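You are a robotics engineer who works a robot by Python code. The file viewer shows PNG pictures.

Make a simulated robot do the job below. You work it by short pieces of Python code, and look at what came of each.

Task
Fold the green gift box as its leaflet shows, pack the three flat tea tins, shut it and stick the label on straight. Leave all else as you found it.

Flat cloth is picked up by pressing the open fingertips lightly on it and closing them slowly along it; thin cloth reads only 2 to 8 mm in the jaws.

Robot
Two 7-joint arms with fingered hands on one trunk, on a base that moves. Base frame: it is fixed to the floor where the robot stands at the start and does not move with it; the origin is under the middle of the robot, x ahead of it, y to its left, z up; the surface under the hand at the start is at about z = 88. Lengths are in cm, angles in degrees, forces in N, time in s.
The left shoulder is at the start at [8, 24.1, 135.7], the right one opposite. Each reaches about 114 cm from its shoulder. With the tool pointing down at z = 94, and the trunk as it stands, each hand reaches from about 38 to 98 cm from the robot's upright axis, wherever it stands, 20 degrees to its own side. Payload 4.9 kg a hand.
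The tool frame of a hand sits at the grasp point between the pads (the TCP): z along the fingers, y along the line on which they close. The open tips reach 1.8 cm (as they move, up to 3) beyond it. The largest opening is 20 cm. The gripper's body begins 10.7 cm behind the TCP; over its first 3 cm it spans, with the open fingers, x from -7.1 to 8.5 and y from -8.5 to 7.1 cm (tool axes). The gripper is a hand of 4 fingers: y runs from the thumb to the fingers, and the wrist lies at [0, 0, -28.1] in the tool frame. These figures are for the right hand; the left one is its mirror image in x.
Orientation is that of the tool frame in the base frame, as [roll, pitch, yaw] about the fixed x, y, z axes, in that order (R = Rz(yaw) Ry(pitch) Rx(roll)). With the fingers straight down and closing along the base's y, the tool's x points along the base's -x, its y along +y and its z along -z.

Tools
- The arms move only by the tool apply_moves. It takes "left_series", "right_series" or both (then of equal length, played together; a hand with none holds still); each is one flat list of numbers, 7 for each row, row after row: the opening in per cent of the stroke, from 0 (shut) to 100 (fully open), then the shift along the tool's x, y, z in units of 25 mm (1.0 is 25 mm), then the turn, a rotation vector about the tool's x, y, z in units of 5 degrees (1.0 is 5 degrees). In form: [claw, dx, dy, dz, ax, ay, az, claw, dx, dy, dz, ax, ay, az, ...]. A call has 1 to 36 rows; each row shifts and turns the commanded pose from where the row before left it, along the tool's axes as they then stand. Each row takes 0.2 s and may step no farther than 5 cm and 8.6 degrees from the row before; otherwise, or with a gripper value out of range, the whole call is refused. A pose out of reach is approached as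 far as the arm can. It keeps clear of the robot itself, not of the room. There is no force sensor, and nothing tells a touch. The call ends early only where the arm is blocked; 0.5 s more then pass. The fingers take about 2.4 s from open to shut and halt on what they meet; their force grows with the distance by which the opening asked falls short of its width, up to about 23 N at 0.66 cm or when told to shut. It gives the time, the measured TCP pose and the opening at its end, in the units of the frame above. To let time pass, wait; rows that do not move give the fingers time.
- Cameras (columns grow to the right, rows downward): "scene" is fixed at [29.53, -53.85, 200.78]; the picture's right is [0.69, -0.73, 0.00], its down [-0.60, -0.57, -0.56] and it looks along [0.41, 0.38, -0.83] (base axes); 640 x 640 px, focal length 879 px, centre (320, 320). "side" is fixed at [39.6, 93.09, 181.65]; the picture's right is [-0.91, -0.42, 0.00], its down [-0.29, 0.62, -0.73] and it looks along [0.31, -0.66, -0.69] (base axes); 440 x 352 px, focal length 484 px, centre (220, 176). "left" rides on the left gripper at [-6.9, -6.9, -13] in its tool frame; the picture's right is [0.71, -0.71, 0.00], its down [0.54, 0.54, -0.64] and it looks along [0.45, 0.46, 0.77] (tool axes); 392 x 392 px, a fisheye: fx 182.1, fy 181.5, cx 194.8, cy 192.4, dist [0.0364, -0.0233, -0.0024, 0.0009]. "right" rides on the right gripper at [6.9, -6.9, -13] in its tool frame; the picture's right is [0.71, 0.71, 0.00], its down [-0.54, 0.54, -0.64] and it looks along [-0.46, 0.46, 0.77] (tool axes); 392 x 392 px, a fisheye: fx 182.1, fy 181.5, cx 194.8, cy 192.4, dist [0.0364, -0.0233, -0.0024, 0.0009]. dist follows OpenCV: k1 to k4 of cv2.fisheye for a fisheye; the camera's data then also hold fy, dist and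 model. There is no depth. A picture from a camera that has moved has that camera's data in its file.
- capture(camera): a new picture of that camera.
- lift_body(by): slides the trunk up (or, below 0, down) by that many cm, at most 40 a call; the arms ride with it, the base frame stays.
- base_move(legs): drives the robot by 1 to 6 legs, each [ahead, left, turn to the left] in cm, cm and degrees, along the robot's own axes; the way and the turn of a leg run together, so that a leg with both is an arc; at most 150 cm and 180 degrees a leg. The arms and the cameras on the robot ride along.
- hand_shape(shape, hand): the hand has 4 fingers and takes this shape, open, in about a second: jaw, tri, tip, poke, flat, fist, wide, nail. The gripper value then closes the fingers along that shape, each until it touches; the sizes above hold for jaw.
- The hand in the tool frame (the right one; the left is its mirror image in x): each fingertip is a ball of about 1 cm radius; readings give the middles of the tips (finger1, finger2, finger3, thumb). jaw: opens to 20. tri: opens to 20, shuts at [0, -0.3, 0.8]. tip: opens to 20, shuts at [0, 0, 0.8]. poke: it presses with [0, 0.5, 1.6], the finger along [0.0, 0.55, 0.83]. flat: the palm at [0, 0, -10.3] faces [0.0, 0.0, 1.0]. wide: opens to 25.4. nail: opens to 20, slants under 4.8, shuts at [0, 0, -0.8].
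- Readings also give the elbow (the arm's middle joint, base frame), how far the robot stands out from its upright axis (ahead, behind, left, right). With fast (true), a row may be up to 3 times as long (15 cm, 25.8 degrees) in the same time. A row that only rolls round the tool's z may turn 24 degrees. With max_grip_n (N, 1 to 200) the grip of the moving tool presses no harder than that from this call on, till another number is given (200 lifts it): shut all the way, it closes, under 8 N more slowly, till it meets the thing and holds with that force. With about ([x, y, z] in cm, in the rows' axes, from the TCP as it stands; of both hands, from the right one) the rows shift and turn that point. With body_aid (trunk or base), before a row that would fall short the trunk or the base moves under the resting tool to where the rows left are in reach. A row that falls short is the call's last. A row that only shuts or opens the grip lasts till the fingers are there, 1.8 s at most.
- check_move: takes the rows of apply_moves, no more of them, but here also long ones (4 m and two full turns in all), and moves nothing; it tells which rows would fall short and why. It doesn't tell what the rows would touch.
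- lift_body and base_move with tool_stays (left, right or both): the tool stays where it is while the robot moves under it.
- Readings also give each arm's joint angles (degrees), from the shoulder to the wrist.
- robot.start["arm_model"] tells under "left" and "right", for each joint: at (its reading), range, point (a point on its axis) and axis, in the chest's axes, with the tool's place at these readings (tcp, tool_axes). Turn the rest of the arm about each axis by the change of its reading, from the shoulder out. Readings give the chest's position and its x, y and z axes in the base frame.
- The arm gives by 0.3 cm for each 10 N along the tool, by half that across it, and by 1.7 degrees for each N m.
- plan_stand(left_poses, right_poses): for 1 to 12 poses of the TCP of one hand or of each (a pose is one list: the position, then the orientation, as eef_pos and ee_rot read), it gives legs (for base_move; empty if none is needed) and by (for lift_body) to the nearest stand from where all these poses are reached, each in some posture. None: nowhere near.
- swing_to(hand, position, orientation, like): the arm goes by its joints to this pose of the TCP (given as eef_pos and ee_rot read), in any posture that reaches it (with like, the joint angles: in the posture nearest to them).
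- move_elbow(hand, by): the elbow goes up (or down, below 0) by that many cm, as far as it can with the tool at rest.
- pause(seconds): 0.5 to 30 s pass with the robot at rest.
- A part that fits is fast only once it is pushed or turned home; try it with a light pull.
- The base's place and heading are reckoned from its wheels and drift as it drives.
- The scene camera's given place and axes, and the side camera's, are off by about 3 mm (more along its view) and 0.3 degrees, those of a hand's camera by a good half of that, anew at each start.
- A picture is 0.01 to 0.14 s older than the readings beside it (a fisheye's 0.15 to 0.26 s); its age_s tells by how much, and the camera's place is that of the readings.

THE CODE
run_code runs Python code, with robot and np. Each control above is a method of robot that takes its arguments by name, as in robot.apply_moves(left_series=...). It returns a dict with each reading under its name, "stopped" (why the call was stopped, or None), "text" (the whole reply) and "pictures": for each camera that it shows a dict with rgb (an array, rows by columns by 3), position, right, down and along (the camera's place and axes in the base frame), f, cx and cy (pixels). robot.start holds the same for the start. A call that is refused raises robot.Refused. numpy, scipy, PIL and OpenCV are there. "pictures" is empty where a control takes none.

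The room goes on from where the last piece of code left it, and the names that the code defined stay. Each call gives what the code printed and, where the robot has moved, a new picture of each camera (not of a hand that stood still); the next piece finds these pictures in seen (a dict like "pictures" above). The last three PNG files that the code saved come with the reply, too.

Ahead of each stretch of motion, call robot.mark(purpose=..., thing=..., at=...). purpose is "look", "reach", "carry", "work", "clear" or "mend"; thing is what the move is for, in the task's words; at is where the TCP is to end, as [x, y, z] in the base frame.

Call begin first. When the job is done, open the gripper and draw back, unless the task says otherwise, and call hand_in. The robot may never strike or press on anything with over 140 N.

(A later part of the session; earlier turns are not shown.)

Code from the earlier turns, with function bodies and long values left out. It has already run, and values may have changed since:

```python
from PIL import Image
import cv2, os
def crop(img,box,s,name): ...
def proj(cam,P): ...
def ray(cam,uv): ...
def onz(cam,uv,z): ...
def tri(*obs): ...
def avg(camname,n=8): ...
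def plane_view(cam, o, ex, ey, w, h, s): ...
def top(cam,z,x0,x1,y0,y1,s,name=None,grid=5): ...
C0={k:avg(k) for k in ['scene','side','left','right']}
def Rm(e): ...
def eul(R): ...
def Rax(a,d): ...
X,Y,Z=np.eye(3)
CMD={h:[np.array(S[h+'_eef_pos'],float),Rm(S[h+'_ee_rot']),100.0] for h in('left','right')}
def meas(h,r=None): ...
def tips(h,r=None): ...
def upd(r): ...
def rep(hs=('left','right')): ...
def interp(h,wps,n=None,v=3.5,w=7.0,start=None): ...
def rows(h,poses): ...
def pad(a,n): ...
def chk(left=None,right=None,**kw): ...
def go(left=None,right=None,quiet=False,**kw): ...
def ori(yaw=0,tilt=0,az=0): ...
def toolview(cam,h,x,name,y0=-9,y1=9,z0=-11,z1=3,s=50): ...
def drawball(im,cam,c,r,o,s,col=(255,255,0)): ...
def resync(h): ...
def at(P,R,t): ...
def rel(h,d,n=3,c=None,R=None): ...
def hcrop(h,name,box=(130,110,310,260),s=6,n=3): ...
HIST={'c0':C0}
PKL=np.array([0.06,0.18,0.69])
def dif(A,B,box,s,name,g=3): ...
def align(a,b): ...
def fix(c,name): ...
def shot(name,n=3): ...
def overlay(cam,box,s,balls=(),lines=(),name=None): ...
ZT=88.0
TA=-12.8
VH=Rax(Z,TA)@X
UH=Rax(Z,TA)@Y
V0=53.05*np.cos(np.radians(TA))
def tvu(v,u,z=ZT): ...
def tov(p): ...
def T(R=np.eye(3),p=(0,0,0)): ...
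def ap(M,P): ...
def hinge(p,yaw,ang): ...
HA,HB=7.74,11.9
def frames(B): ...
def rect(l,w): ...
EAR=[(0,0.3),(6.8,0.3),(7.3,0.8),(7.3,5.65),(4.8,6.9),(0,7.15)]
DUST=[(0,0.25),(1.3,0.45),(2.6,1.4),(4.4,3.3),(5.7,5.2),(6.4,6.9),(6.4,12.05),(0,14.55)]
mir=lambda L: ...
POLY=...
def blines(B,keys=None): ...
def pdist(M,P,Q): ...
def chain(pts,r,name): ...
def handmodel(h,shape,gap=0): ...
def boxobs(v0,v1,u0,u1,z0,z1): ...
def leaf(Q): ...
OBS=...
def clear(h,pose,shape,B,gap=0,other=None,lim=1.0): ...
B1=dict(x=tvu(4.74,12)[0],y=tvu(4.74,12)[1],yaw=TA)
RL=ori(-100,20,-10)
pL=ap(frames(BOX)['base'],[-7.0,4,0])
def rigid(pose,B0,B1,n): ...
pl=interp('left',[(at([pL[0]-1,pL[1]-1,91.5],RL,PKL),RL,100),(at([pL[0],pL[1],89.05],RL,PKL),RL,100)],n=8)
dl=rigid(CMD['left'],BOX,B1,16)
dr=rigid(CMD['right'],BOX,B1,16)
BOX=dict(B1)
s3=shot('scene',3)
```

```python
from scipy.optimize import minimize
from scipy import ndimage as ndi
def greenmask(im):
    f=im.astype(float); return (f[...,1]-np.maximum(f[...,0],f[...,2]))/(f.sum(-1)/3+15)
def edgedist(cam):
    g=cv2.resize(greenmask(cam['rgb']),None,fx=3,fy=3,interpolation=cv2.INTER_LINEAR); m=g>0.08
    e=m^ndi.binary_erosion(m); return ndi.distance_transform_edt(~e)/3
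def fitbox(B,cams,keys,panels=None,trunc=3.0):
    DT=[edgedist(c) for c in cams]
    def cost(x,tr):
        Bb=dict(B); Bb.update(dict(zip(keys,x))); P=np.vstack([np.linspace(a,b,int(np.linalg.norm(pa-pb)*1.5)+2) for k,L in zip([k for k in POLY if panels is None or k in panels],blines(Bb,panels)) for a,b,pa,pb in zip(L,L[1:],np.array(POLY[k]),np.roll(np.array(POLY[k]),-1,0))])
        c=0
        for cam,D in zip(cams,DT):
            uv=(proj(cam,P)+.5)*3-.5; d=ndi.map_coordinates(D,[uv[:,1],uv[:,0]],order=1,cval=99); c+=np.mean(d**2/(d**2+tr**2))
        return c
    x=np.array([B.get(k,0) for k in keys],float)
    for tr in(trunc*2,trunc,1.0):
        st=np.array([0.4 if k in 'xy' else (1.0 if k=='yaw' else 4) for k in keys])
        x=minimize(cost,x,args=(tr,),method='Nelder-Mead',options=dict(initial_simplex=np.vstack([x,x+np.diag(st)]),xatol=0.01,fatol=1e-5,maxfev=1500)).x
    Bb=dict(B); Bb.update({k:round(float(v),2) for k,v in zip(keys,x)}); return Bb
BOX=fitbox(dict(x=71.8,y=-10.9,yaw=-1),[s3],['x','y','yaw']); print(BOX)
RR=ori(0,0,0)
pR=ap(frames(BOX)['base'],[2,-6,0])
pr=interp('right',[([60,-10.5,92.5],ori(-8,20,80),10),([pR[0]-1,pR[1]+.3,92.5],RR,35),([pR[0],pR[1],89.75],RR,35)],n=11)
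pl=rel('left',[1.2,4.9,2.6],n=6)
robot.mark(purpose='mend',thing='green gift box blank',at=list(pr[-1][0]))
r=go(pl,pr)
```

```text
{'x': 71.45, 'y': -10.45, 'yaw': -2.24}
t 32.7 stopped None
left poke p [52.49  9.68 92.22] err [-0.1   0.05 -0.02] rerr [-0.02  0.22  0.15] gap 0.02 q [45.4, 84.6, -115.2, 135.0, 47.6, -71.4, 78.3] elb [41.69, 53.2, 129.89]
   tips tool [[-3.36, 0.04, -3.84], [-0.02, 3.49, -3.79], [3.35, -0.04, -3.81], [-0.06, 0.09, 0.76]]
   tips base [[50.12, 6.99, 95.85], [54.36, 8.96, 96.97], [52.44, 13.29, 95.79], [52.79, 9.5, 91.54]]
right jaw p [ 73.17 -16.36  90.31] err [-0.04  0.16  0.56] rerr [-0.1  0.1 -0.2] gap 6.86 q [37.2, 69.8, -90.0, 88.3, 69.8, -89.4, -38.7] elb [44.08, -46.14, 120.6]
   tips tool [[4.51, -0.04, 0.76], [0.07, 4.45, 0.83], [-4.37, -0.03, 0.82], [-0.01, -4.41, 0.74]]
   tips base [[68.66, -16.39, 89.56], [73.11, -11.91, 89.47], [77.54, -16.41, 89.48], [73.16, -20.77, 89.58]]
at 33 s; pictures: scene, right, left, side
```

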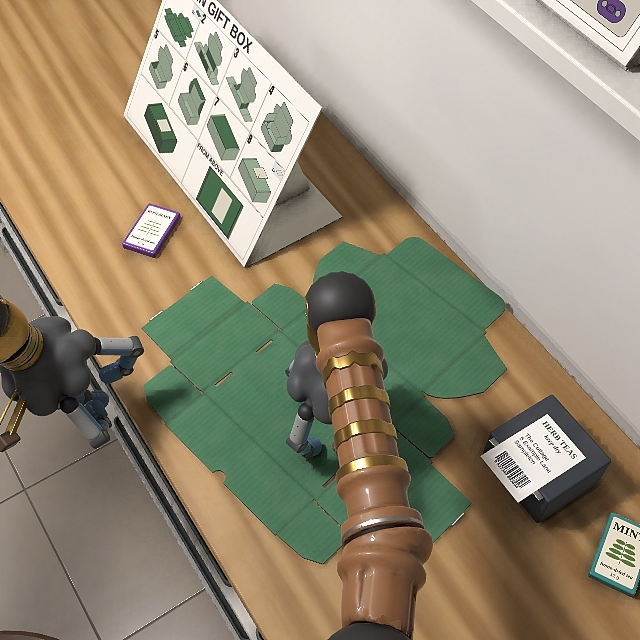

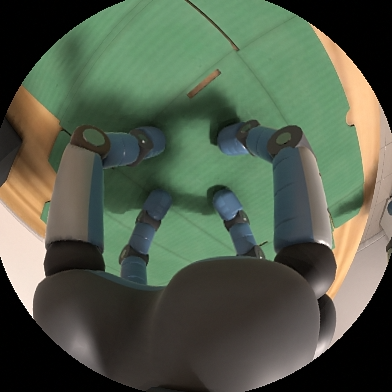

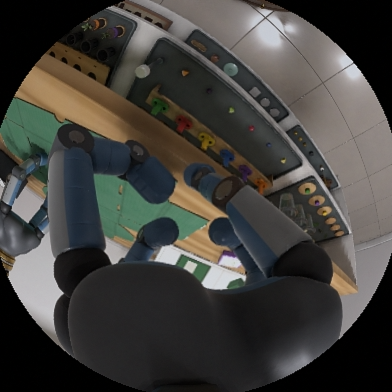

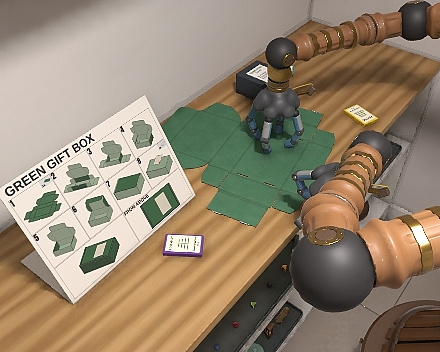

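```python
st=[CMD['right'][0]+[0,0,0.15],CMD['right'][1],35]
DR=rigid(st,BOX,B1,16)
robot.mark(purpose='carry',thing='green gift box blank',at=list(DR[-1][0]))
r=go(right=DR[:4])
s3=shot('scene',3); Bn=fitbox(BOX,[s3],['x','y','yaw']); print(BOX,Bn, DR[3][0]-st[0])
overlay(s3,(60,220,540,620),2.4,lines=blines(Bn),name='a.png')
```

```text
t 34.0 stopped None
right jaw p [ 70.22 -14.67  90.23] err [ 0.19 -0.15  0.33] rerr [-0.11 -0.3  -0.34] gap 6.78 q [38.3, 68.5, -90.5, 94.3, 67.9, -90.8, -31.4] elb [43.05, -46.72, 119.43]
   tips tool [[4.49, 0.12, 0.82], [-0.16, 4.36, 0.83], [-4.5, 0.12, 0.88], [0.03, -4.39, 0.89]]
   tips base [[65.74, -14.35, 89.39], [70.58, -10.32, 89.39], [74.73, -14.76, 89.37], [70.0, -19.06, 89.35]]
{'x': 71.45, 'y': -10.45, 'yaw': -2.24} {'x': 71.51, 'y': -10.55, 'yaw': -2.04} [-3.18  2.    0.  ]
at 34 s; pictures: scene, right, side, a.png
```

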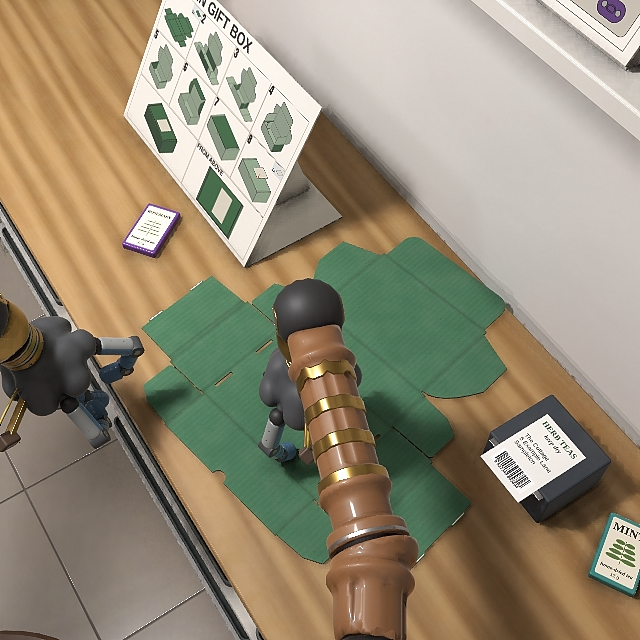

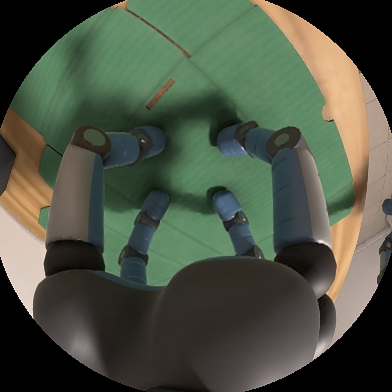

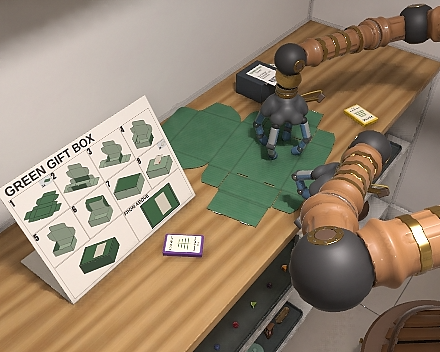

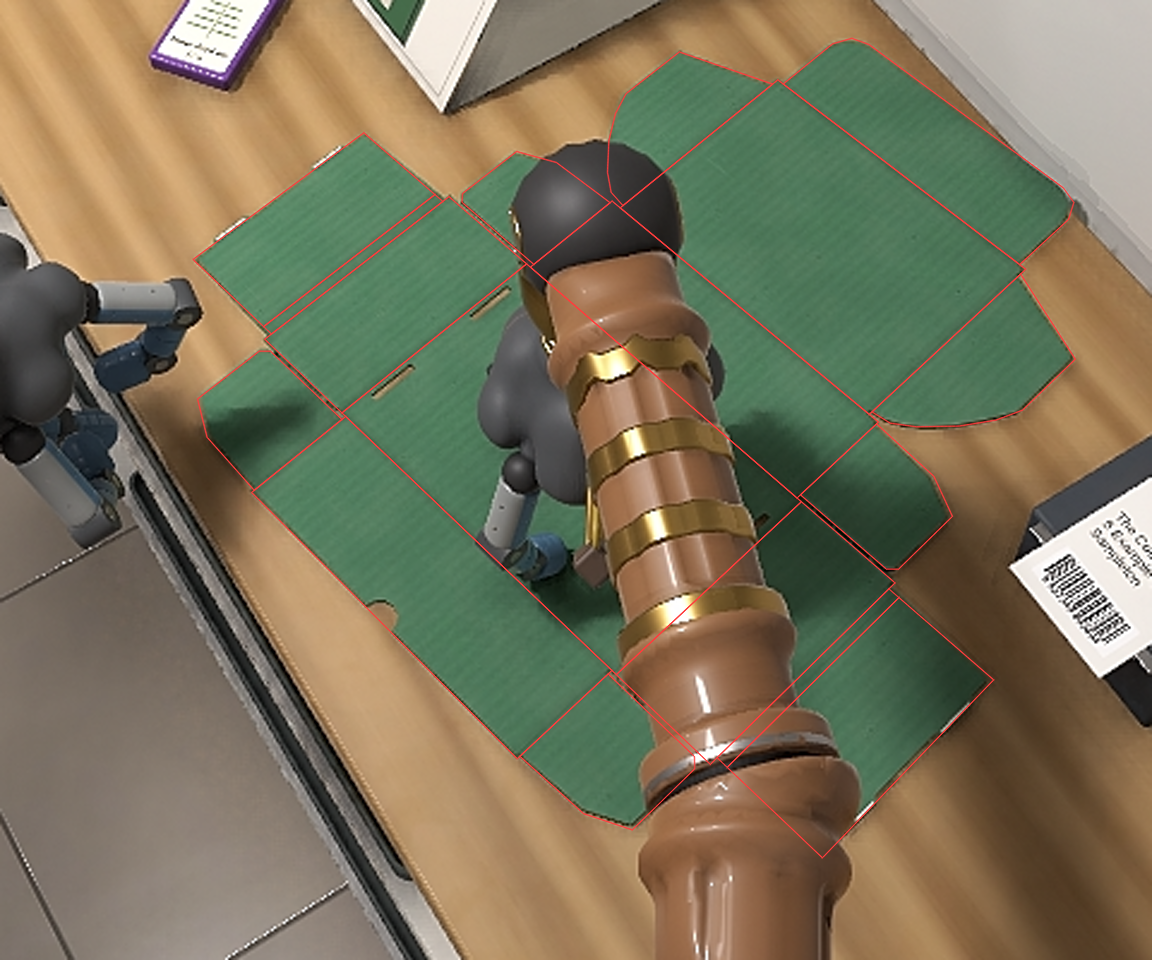

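```python
BOX=dict(x=71.5,y=-10.5,yaw=-2.1); Fb=frames(BOX)['base']
PKR=np.array([0.0,0.18,0.69])
RL=ori(-100,20,-10); RR=ori(0,0,0)
qL=ap(Fb,[9.4,20.6,0]); qR=ap(Fb,[9.4,-20.4,0]); print(qL,qR)
pl=interp('left',[(at([qL[0],qL[1],91.5],RL,PKL),RL,100)],n=10)
p0=CMD['right'][0]
pr=interp('right',[(p0+[0.5,-1,2.5],RR,30),(at([qR[0],qR[1],93.0],RR,PKR),RR,5)],n=10)
print(clear('right',pr[-1],'jaw',BOX,lim=2.5),'|',clear('right',[pr[-1][0]-[0,0,4],RR],'poke',BOX,lim=2.5),'|',clear('left',[pl[-1][0]-[0,0,2.5],RL],'poke',BOX,lim=2.5))
print(clear('right',pr[4],'jaw',BOX,gap=5,lim=2.5))
robot.mark(purpose='mend',thing='green gift box blank',at=list(pr[-1][0]-[0,0,4]))
r=go(pl,pr,quiet=True)
r=upd(robot.hand_shape(shape='poke',hand='right')); CMD['right'][2]=100; rep()
cl=avg('left',3); cr=avg('right',3)
i1=top(cl,88.2,72,90,0,24,26,grid=1); i2=top(cr,88.2,72,90,-42,-18,26,grid=1)
Image.fromarray(np.hstack([i1,i2])).save('c.png')
```

```text
[81.65  9.74 88.1 ] [ 80.15 -31.23  88.1 ]
f1/dispenser:1.6 f1_tip/dispenser:1.4 f2_tip/dispenser:2.2 f3/dispenser:1.3 f3_tip/dispenser:1.3 th/dispenser:-1.1 th_tip/dispenser:-0.2 | th_tip/ebr:0.6 th_tip/sr:1.0 th_tip/pr:1.2 th_tip/ir:1.2 th/table:2.1 th_tip/table:-0.1 f3/dispenser:2.2 f3_tip/dispenser:1.8 th/dispenser:-1.2 th_tip/dispenser:0.7 | th/ebl:2.1 th_tip/ebl:0.8 th/sl:1.8 th_tip/sl:1.1 th/pl:1.6 th_tip/pl:1.2 th/il:1.5 th_tip/il:1.1 th/table:1.6 th_tip/table:-0.0

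t 38.1 stopped None
left poke p [81.16  9.87 91.92] err [-0.08  0.12 -0.17] rerr [-0.03  0.41 -0.2 ] gap 0.02 q [31.5, 83.9, -105.5, 89.8, 66.7, -62.5, 56.1] elb [47.94, 43.65, 129.92]
   tips tool [[-3.36, 0.04, -3.84], [-0.02, 3.49, -3.79], [3.35, -0.04, -3.81], [-0.06, 0.09, 0.76]]
   tips base [[79.34, 6.79, 95.56], [83.14, 9.5, 96.66], [80.46, 13.41, 95.49], [81.48, 9.75, 91.23]]
right poke p [ 80.1  -31.6   93.96] err [-0.05 -0.19  0.27] rerr [ 0.1 -0.  -0.3] gap 0.02 q [42.8, 74.0, -86.3, 75.7, 73.4, -89.3, -57.3] elb [42.39, -50.12, 123.9]
   tips tool [[3.29, -0.01, -3.8], [-0.02, 3.22, -3.69], [-3.27, 0.06, -3.71], [-0.05, 0.27, 0.7]]
   tips base [[76.81, -31.6, 97.76], [80.14, -28.39, 97.66], [83.37, -31.56, 97.67], [80.15, -31.33, 93.26]]
at 38 s; pictures: scene, right, left, side, c.png
```

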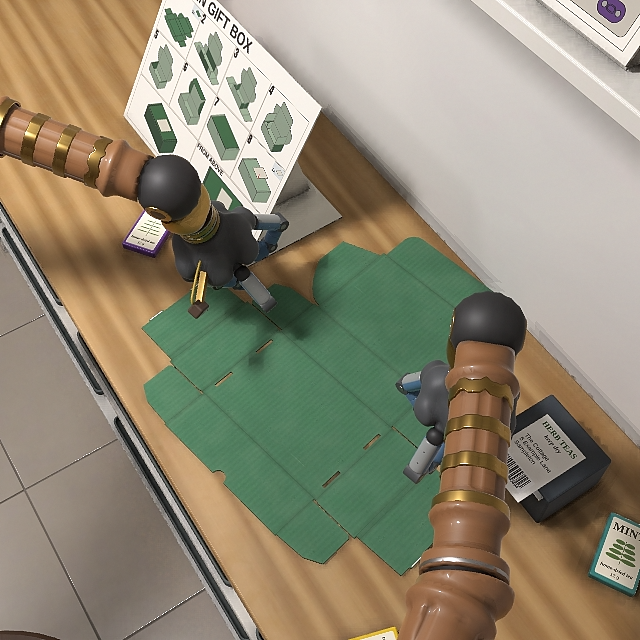

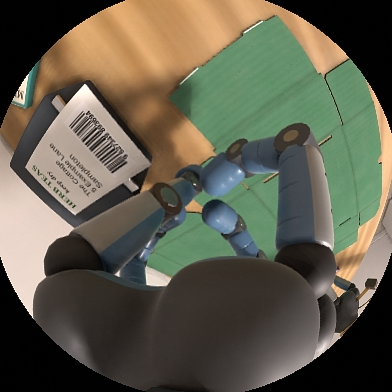

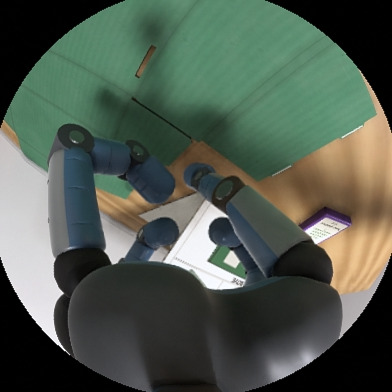

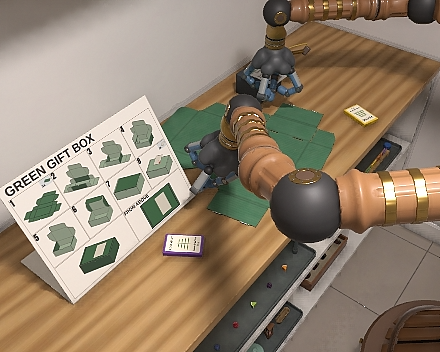

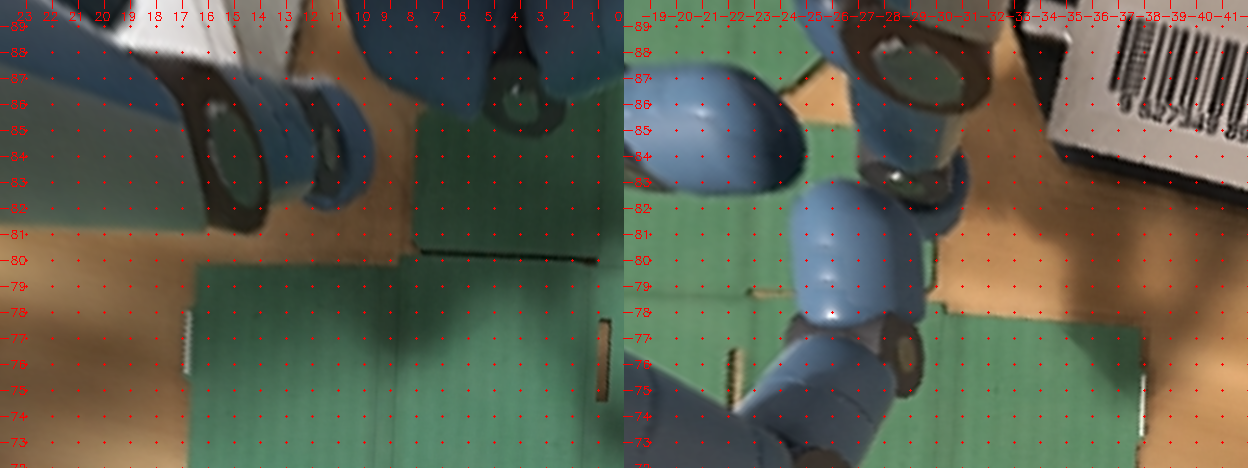

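```python
crop(cr['rgb'],(0,60,200,260),6,'a.png')
crop(C0['scene']['rgb'],(465,385,625,535),7,'b.png')
crop(C0['side']['rgb'],(228,52,308,108),12,'c.png')
HIST['cr_label']=cr
```

```text
at 38 s; pictures: a.png, b.png, c.png
```

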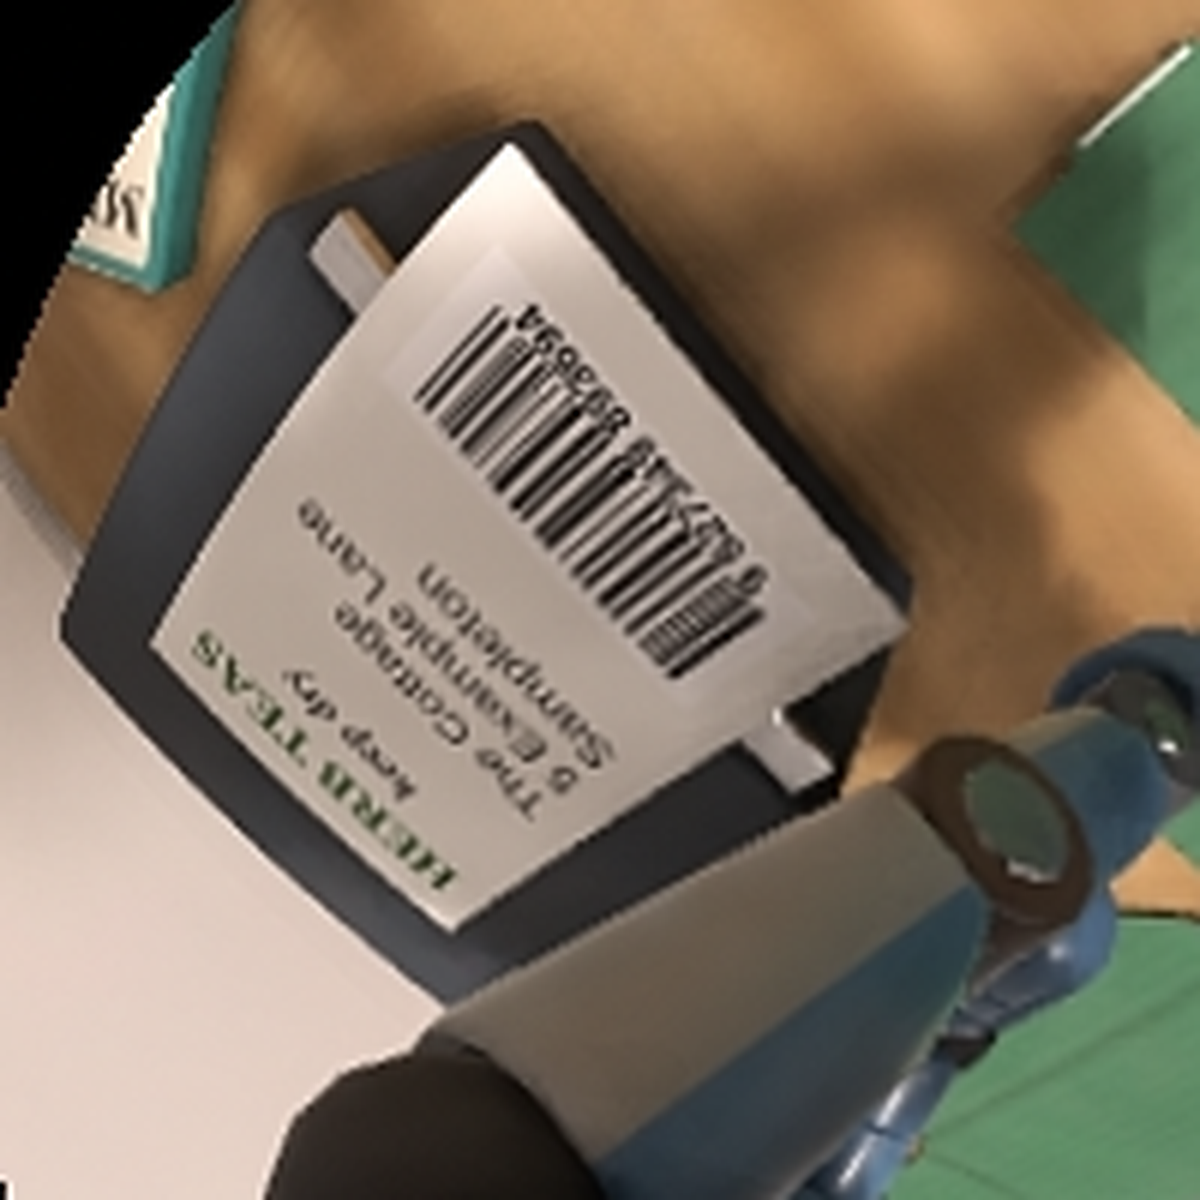

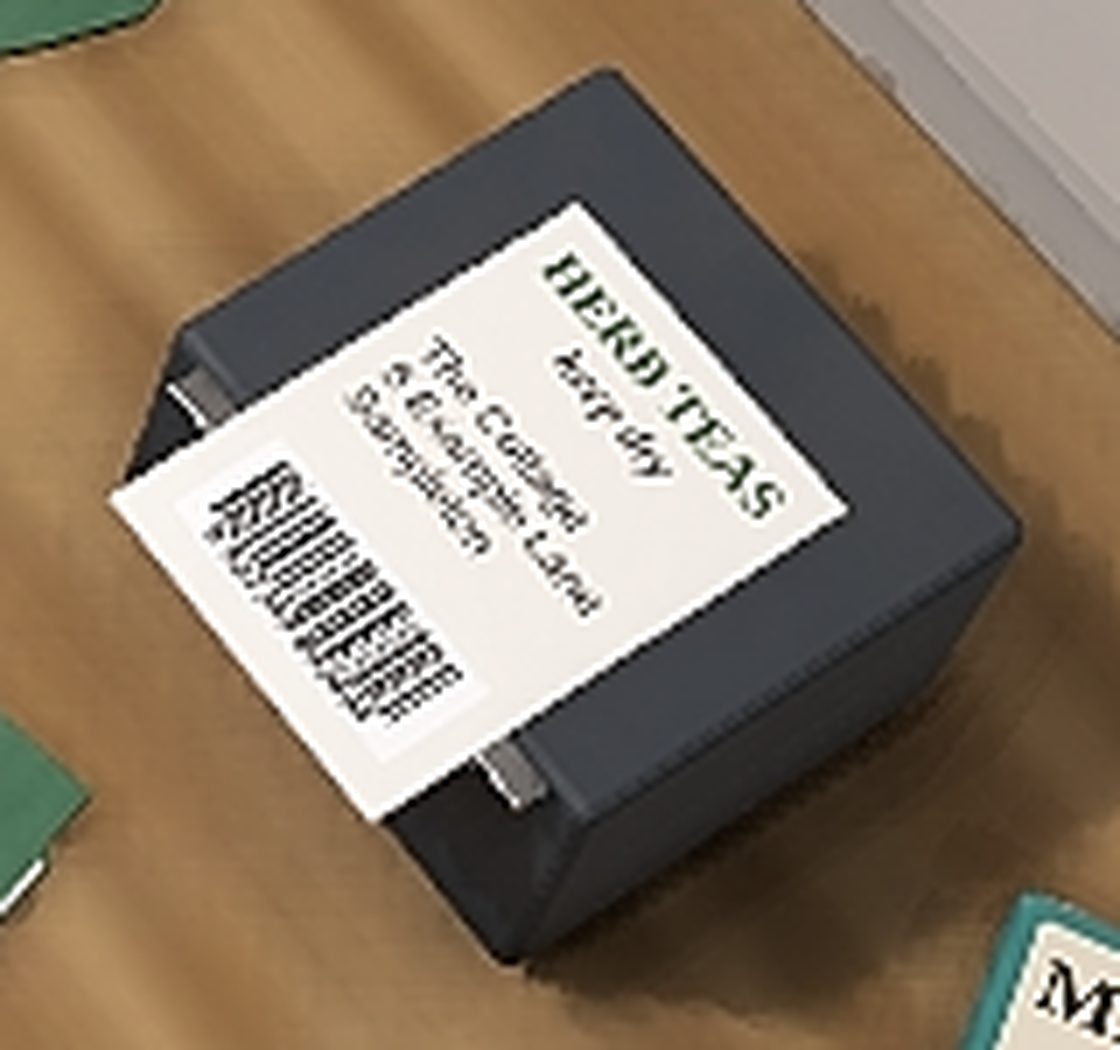

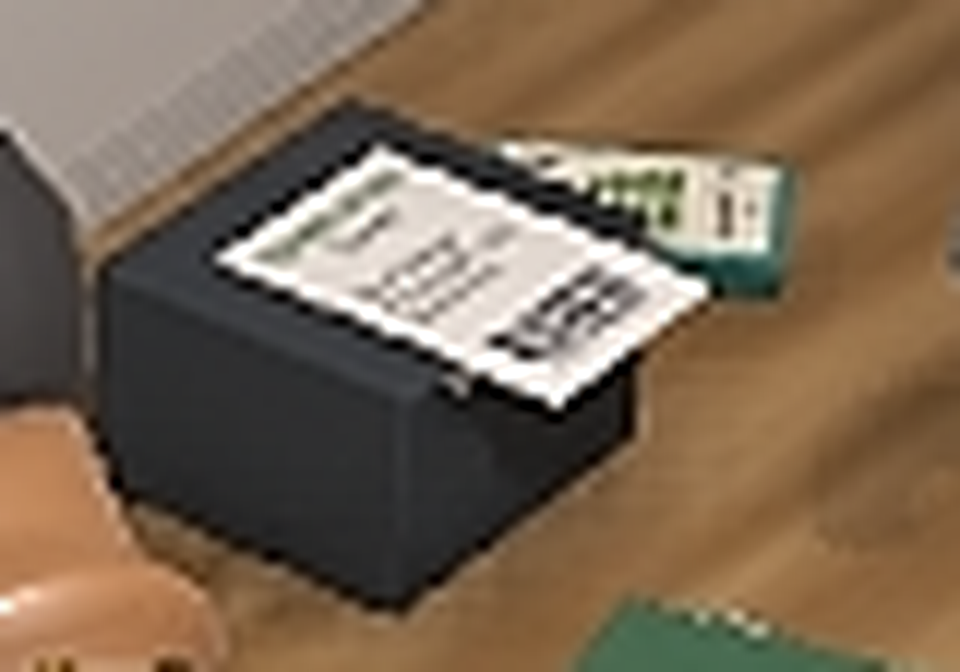

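```python
def px(o,s,u,v): return (o[0]+u/s-.5,o[1]+v/s-.5)
c_s=fix(C0['scene'],'scene'); c_d=fix(C0['side'],'side')
pts={'FL':((908,625),(108,497),(558,412)),'FR':((510,140),(374,826),(716,286)),'BR':((150,642),(850,510),(380,146)),'BL':((452,935),(577,200),(212,260))}
LAB={}
for k,(a,b,c) in pts.items():
    p,e=tri((cr,px((0,60),6,*a)),(c_s,px((465,385),7,*b)),(c_d,px((228,52),12,*c))); LAB[k]=p
    p2,e2=tri((c_s,px((465,385),7,*b)),(c_d,px((228,52),12,*c)))
    print(k,p,tov(p),np.round(e,2),'fixed only',p2)
print('disp top FL',tov(onz(c_s,px((465,385),7,185,328),96)),'FR',tov(onz(c_s,px((465,385),7,585,818),96)),'BR',tov(onz(c_s,px((465,385),7,1022,530),96)),'bottom FR',tov(onz(c_s,px((465,385),7,512,968),88)))
```

```text
FL [ 80.4  -35.69  95.17] [ 34.58 -16.99  95.17] [0.14 0.18 0.07] fixed only [ 80.38 -35.56  95.27]
FR [ 78.43 -43.08  95.43] [ 34.29 -24.64  95.43] [0.09 0.07 0.02] fixed only [ 78.47 -43.07  95.44]
BR [ 89.59 -45.95  95.42] [ 45.81 -24.96  95.42] [0.18 0.14 0.08] fixed only [ 89.6  -45.87  95.57]
BL [ 91.63 -38.46  95.29] [ 46.14 -17.2   95.29] [0.15 0.12 0.08] fixed only [ 91.61 -38.37  95.44]
disp top FL [ 37.77 -15.16  96.  ] FR [ 37.38 -26.74  96.  ] BR [ 47.97 -27.05  96.  ] bottom FR [ 37.84 -26.76  88.  ]
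at 38 s; pictures: none, as the robot has not moved
```

```python
_d1=boxobs(37.4,48.3,-27.1,-15.1,88,95.3); _d2=boxobs(34.3,46.2,-25,-16.9,95.2,95.5)
OBS['dispenser']=lambda Q:np.minimum(_d1(Q),_d2(Q))
RR=ori(0,20,-90)
pr=interp('right',[(at([79.9,-31.0,91],RR,PKR),RR,100),(at([79.8,-31.0,88.85],RR,PKR),RR,100)],n=6)
pl=interp('left',[(at([81.5,9.3,90],RL,PKL),RL,100),(at([81.5,9.3,89.05],RL,PKL),RL,100)],n=6)
for q in pr: print(clear('right',q,'poke',BOX,lim=1.5))
```

```text
th_tip/ebr:1.4 th_tip/table:1.2
f2/ebr:1.0 th_tip/ebr:0.4 f2/sr:1.3 th_tip/sr:0.6 th_tip/pr:0.8 th_tip/ir:0.8 f2/table:1.2 th_tip/table:-0.2
at 38 s; pictures: none, as the robot has not moved
```

```python
pr+=[[at([79.4,-30.8,88.85],RR,PKR),RR,100],[at([79.0,-30.45,88.85],RR,PKR),RR,100]]
pl+=[[at([81.2,9.0,89.05],RL,PKL),RL,100],[at([80.9,8.8,89.05],RL,PKL),RL,100]]
robot.mark(purpose='reach',thing='green gift box blank',at=list(pr[-1][0]))
r=go(pl,pr)
s3=shot('scene',3); Bn=fitbox(BOX,[s3],['x','y','yaw']); print(BOX,Bn)
cl=avg('left',3); cr=avg('right',3)
i1=overlay(cl,(110,90,270,250),4,lines=blines(BOX)); i2=overlay(cr,(120,90,280,250),4,lines=blines(BOX))
Image.fromarray(np.hstack([i1,i2])).save('c.png')
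```

```text
t 40.2 stopped None
left poke p [80.51  8.86 89.55] err [ 0.02  0.05 -0.09] rerr [ 0.13  0.18 -0.2 ] gap 0.02 q [30.5, 82.6, -106.8, 89.6, 64.7, -61.6, 58.0] elb [48.12, 43.01, 129.04]
   tips tool [[-3.36, 0.04, -3.84], [-0.02, 3.49, -3.79], [3.35, -0.04, -3.81], [-0.06, 0.34, 0.55]]
   tips base [[78.67, 5.77, 93.17], [82.47, 8.48, 94.3], [79.79, 12.39, 93.13], [81.0, 8.71, 89.15]]
right poke p [ 79.1  -30.31  89.8 ] err [0.1  0.07 0.24] rerr [-0.2  0.1 -0.4] gap 0.02 q [34.5, 75.9, -96.6, 75.2, 63.1, -94.1, -46.2] elb [46.13, -45.29, 124.25]
   tips tool [[3.42, 0.01, -3.84], [0.03, 3.42, -3.87], [-3.44, 0.0, -3.8], [0.0, 0.0, 0.84]]
   tips base [[75.7, -28.95, 93.41], [79.11, -25.76, 92.25], [82.56, -29.02, 93.36], [79.1, -30.6, 89.01]]
{'x': 71.5, 'y': -10.5, 'yaw': -2.1} {'x': 71.46, 'y': -10.61, 'yaw': -2.08}
at 40 s; pictures: scene, right, left, side, c.png
```

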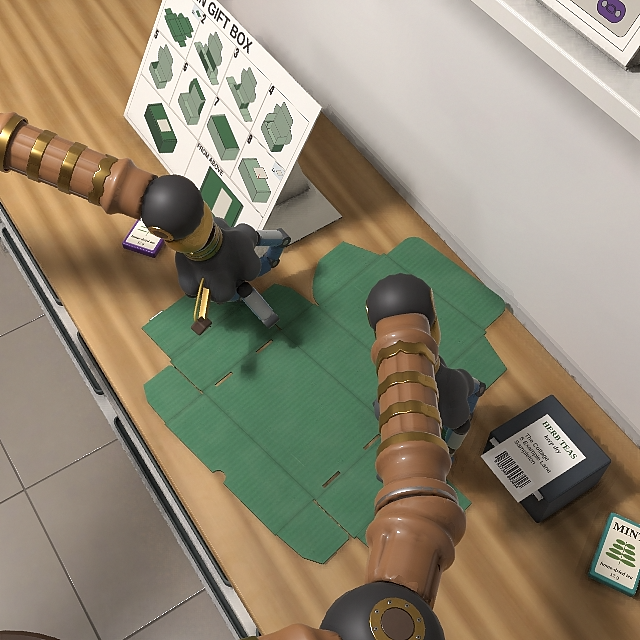

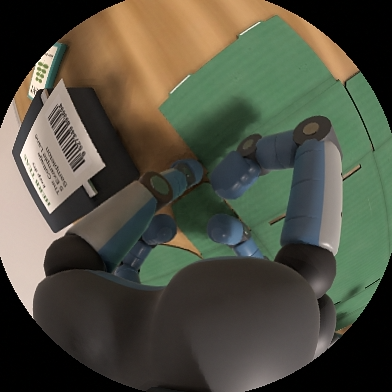

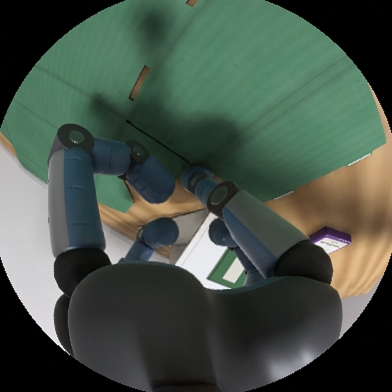

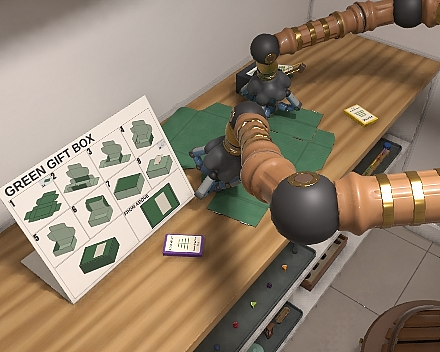

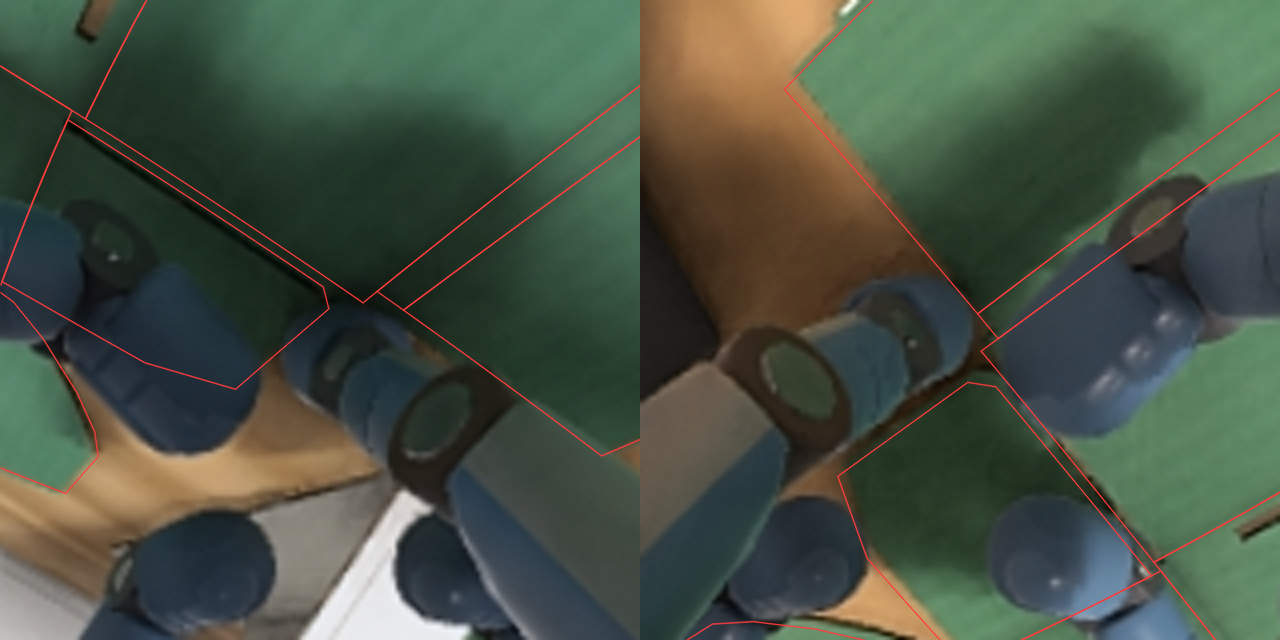

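```python
stL=[CMD['left'][0]+[0,0,-0.12],CMD['left'][1],100]; stR=[CMD['right'][0]+[0,0,0.05],CMD['right'][1],100]
DL=rigid(stL,BOX,B1,16); DR=rigid(stR,BOX,B1,16)
robot.mark(purpose='carry',thing='green gift box blank',at=list(DR[-1][0]))
r=go(DL[:5],DR[:5])
s=(1/3+2/3+3)/14; Bp={k:BOX[k]+(B1[k]-BOX[k])*s for k in('x','y','yaw')}
s3=shot('scene',3); Bn=fitbox(Bp,[s3],['x','y','yaw']); print(Bp,Bn)
overlay(s3,(60,220,540,620),2.4,lines=blines(Bn),name='a.png')
```

```text
t 41.7 stopped None
left poke p [77.64 11.18 89.69] err [0.07 0.11 0.17] rerr [-0.19  0.05  0.06] gap 0.02 q [35.1, 83.6, -108.4, 96.0, 63.6, -60.5, 57.4] elb [46.7, 46.48, 129.69]
   tips tool [[-3.36, 0.04, -3.84], [-0.02, 3.49, -3.79], [3.35, -0.04, -3.81], [0.03, 0.25, 0.69]]
   tips base [[75.64, 8.21, 93.32], [79.57, 10.73, 94.45], [77.09, 14.76, 93.24], [78.11, 11.1, 89.13]]
right poke p [ 74.03 -28.16  89.58] err [ 0.04 -0.17 -0.03] rerr [-0.32 -0.28 -0.04] gap 0.02 q [37.4, 74.9, -97.5, 85.4, 62.9, -97.6, -36.6] elb [44.63, -46.93, 123.35]
   tips tool [[3.42, 0.01, -3.84], [0.03, 3.42, -3.87], [-3.44, 0.0, -3.8], [0.07, -0.07, 0.71]]
   tips base [[70.67, -26.63, 93.16], [74.23, -23.61, 92.02], [77.52, -27.03, 93.16], [73.95, -28.47, 88.94]]
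{'x': np.float64(67.56482790678217), 'y': np.float64(-7.7312634611491715), 'yaw': -5.1571428571428575} {'x': 68.18, 'y': -8.38, 'yaw': -6.08}
at 42 s; pictures: scene, right, left, side, a.png
```

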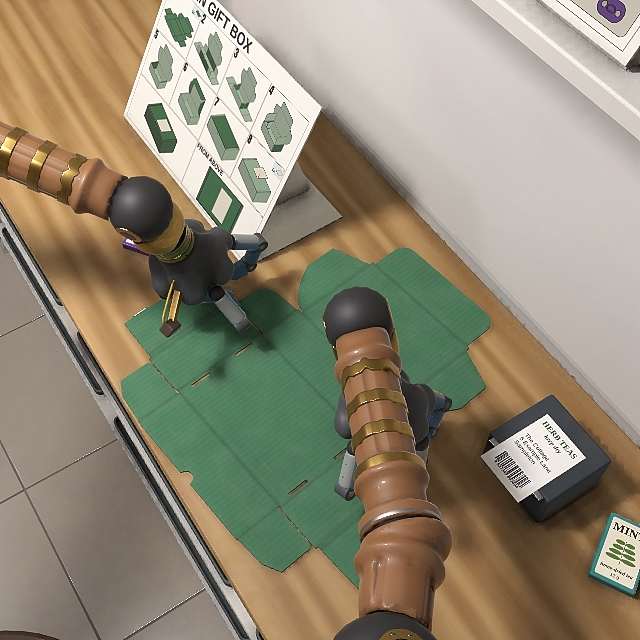

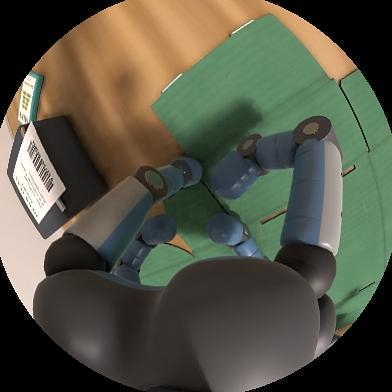

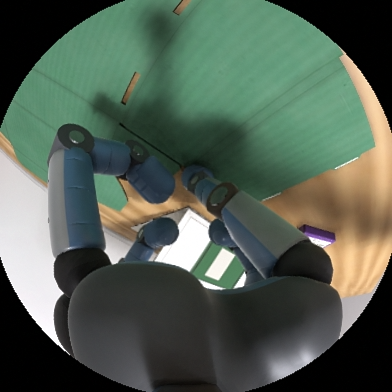

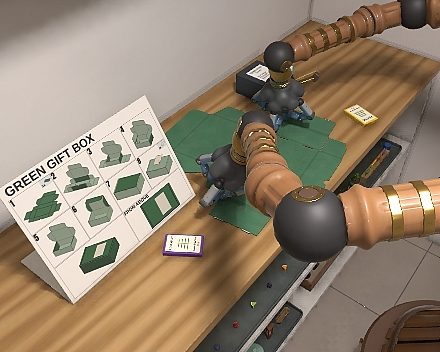

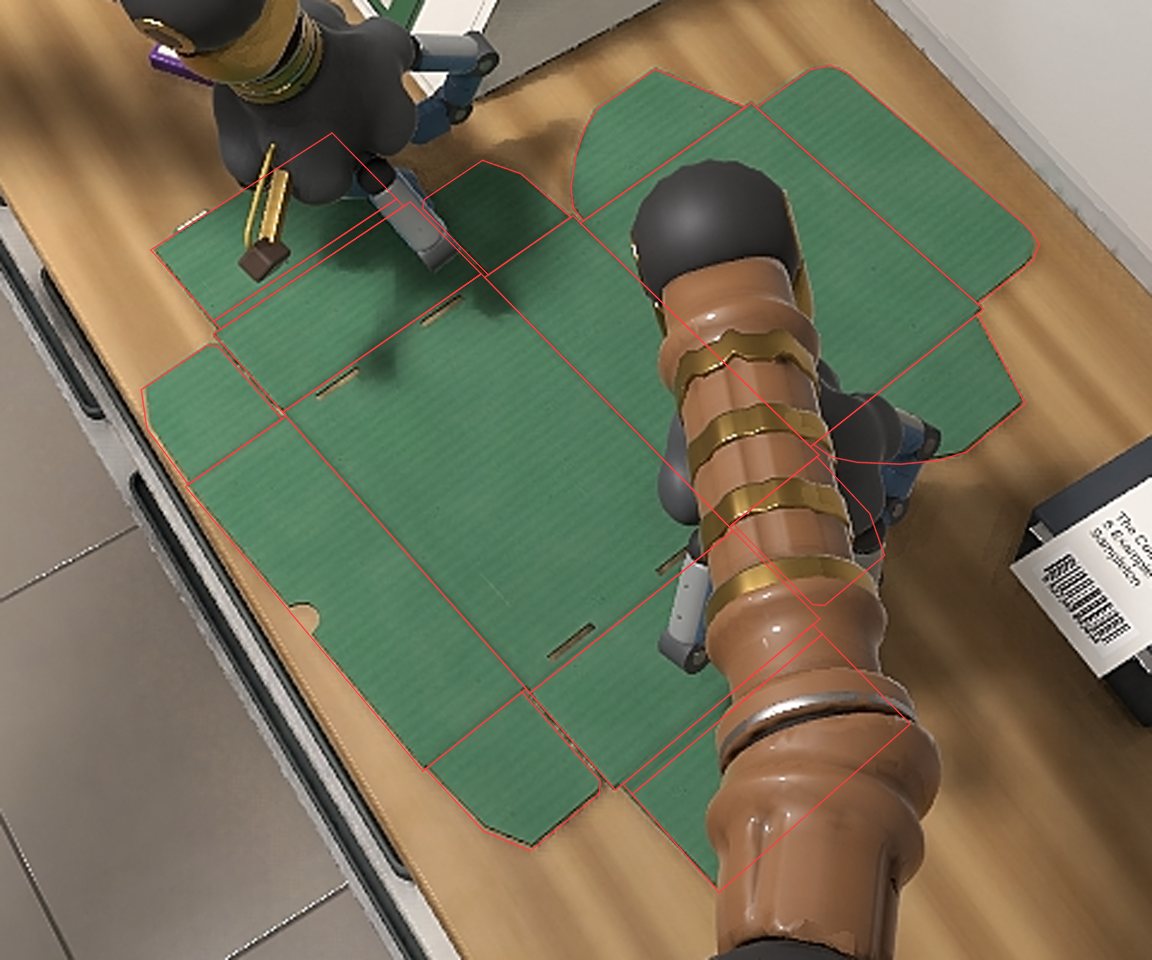

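```python
DL=rigid(CMD['left'],Bn,B1,12); DR=rigid([CMD['right'][0]+[0,0,-0.05],CMD['right'][1],100],Bn,B1,12)
robot.mark(purpose='carry',thing='green gift box blank',at=list(DR[-1][0]))
r=go(DL,DR)
s3=shot('scene',3); d3=shot('side',3); BOX=fitbox(B1,[s3],['x','y','yaw']); print(B1,BOX,tov([BOX['x'],BOX['y'],0]))
overlay(s3,(0,220,480,640),2.4,lines=blines(BOX),name='a.png')
```

```text
t 44.8 stopped None
left poke p [69.57 17.4  89.81] err [ 0.24 -0.01  0.29] rerr [-0.22 -0.03  0.18] gap 0.02 q [48.0, 85.5, -112.1, 111.4, 59.9, -58.2, 54.2] elb [40.6, 54.34, 130.39]
   tips tool [[-3.36, 0.04, -3.84], [-0.02, 3.49, -3.79], [3.35, -0.04, -3.81], [-0.04, 0.0, 0.82]]
   tips base [[67.24, 14.68, 93.44], [71.43, 16.73, 94.57], [69.43, 21.02, 93.36], [69.82, 17.27, 89.04]]
right poke p [ 61.29 -20.79  89.75] err [0.08 0.17 0.19] rerr [-0.1   0.02 -0.12] gap 0.02 q [38.5, 76.6, -103.7, 104.9, 69.3, -100.3, -10.7] elb [44.44, -47.9, 124.16]
   tips tool [[3.42, 0.01, -3.84], [0.03, 3.42, -3.87], [-3.44, 0.0, -3.8], [0.03, -0.07, 0.74]]
   tips base [[58.15, -18.89, 93.35], [62.04, -16.31, 92.21], [64.9, -20.09, 93.32], [61.21, -21.1, 89.08]]
{'x': np.float64(57.72689767373762), 'y': np.float64(-0.8094221140220998), 'yaw': -12.8} {'x': 57.69, 'y': -0.41, 'yaw': -12.44} [ 4.62 12.38  0.  ]
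at 45 s; pictures: scene, right, left, side, a.png
```

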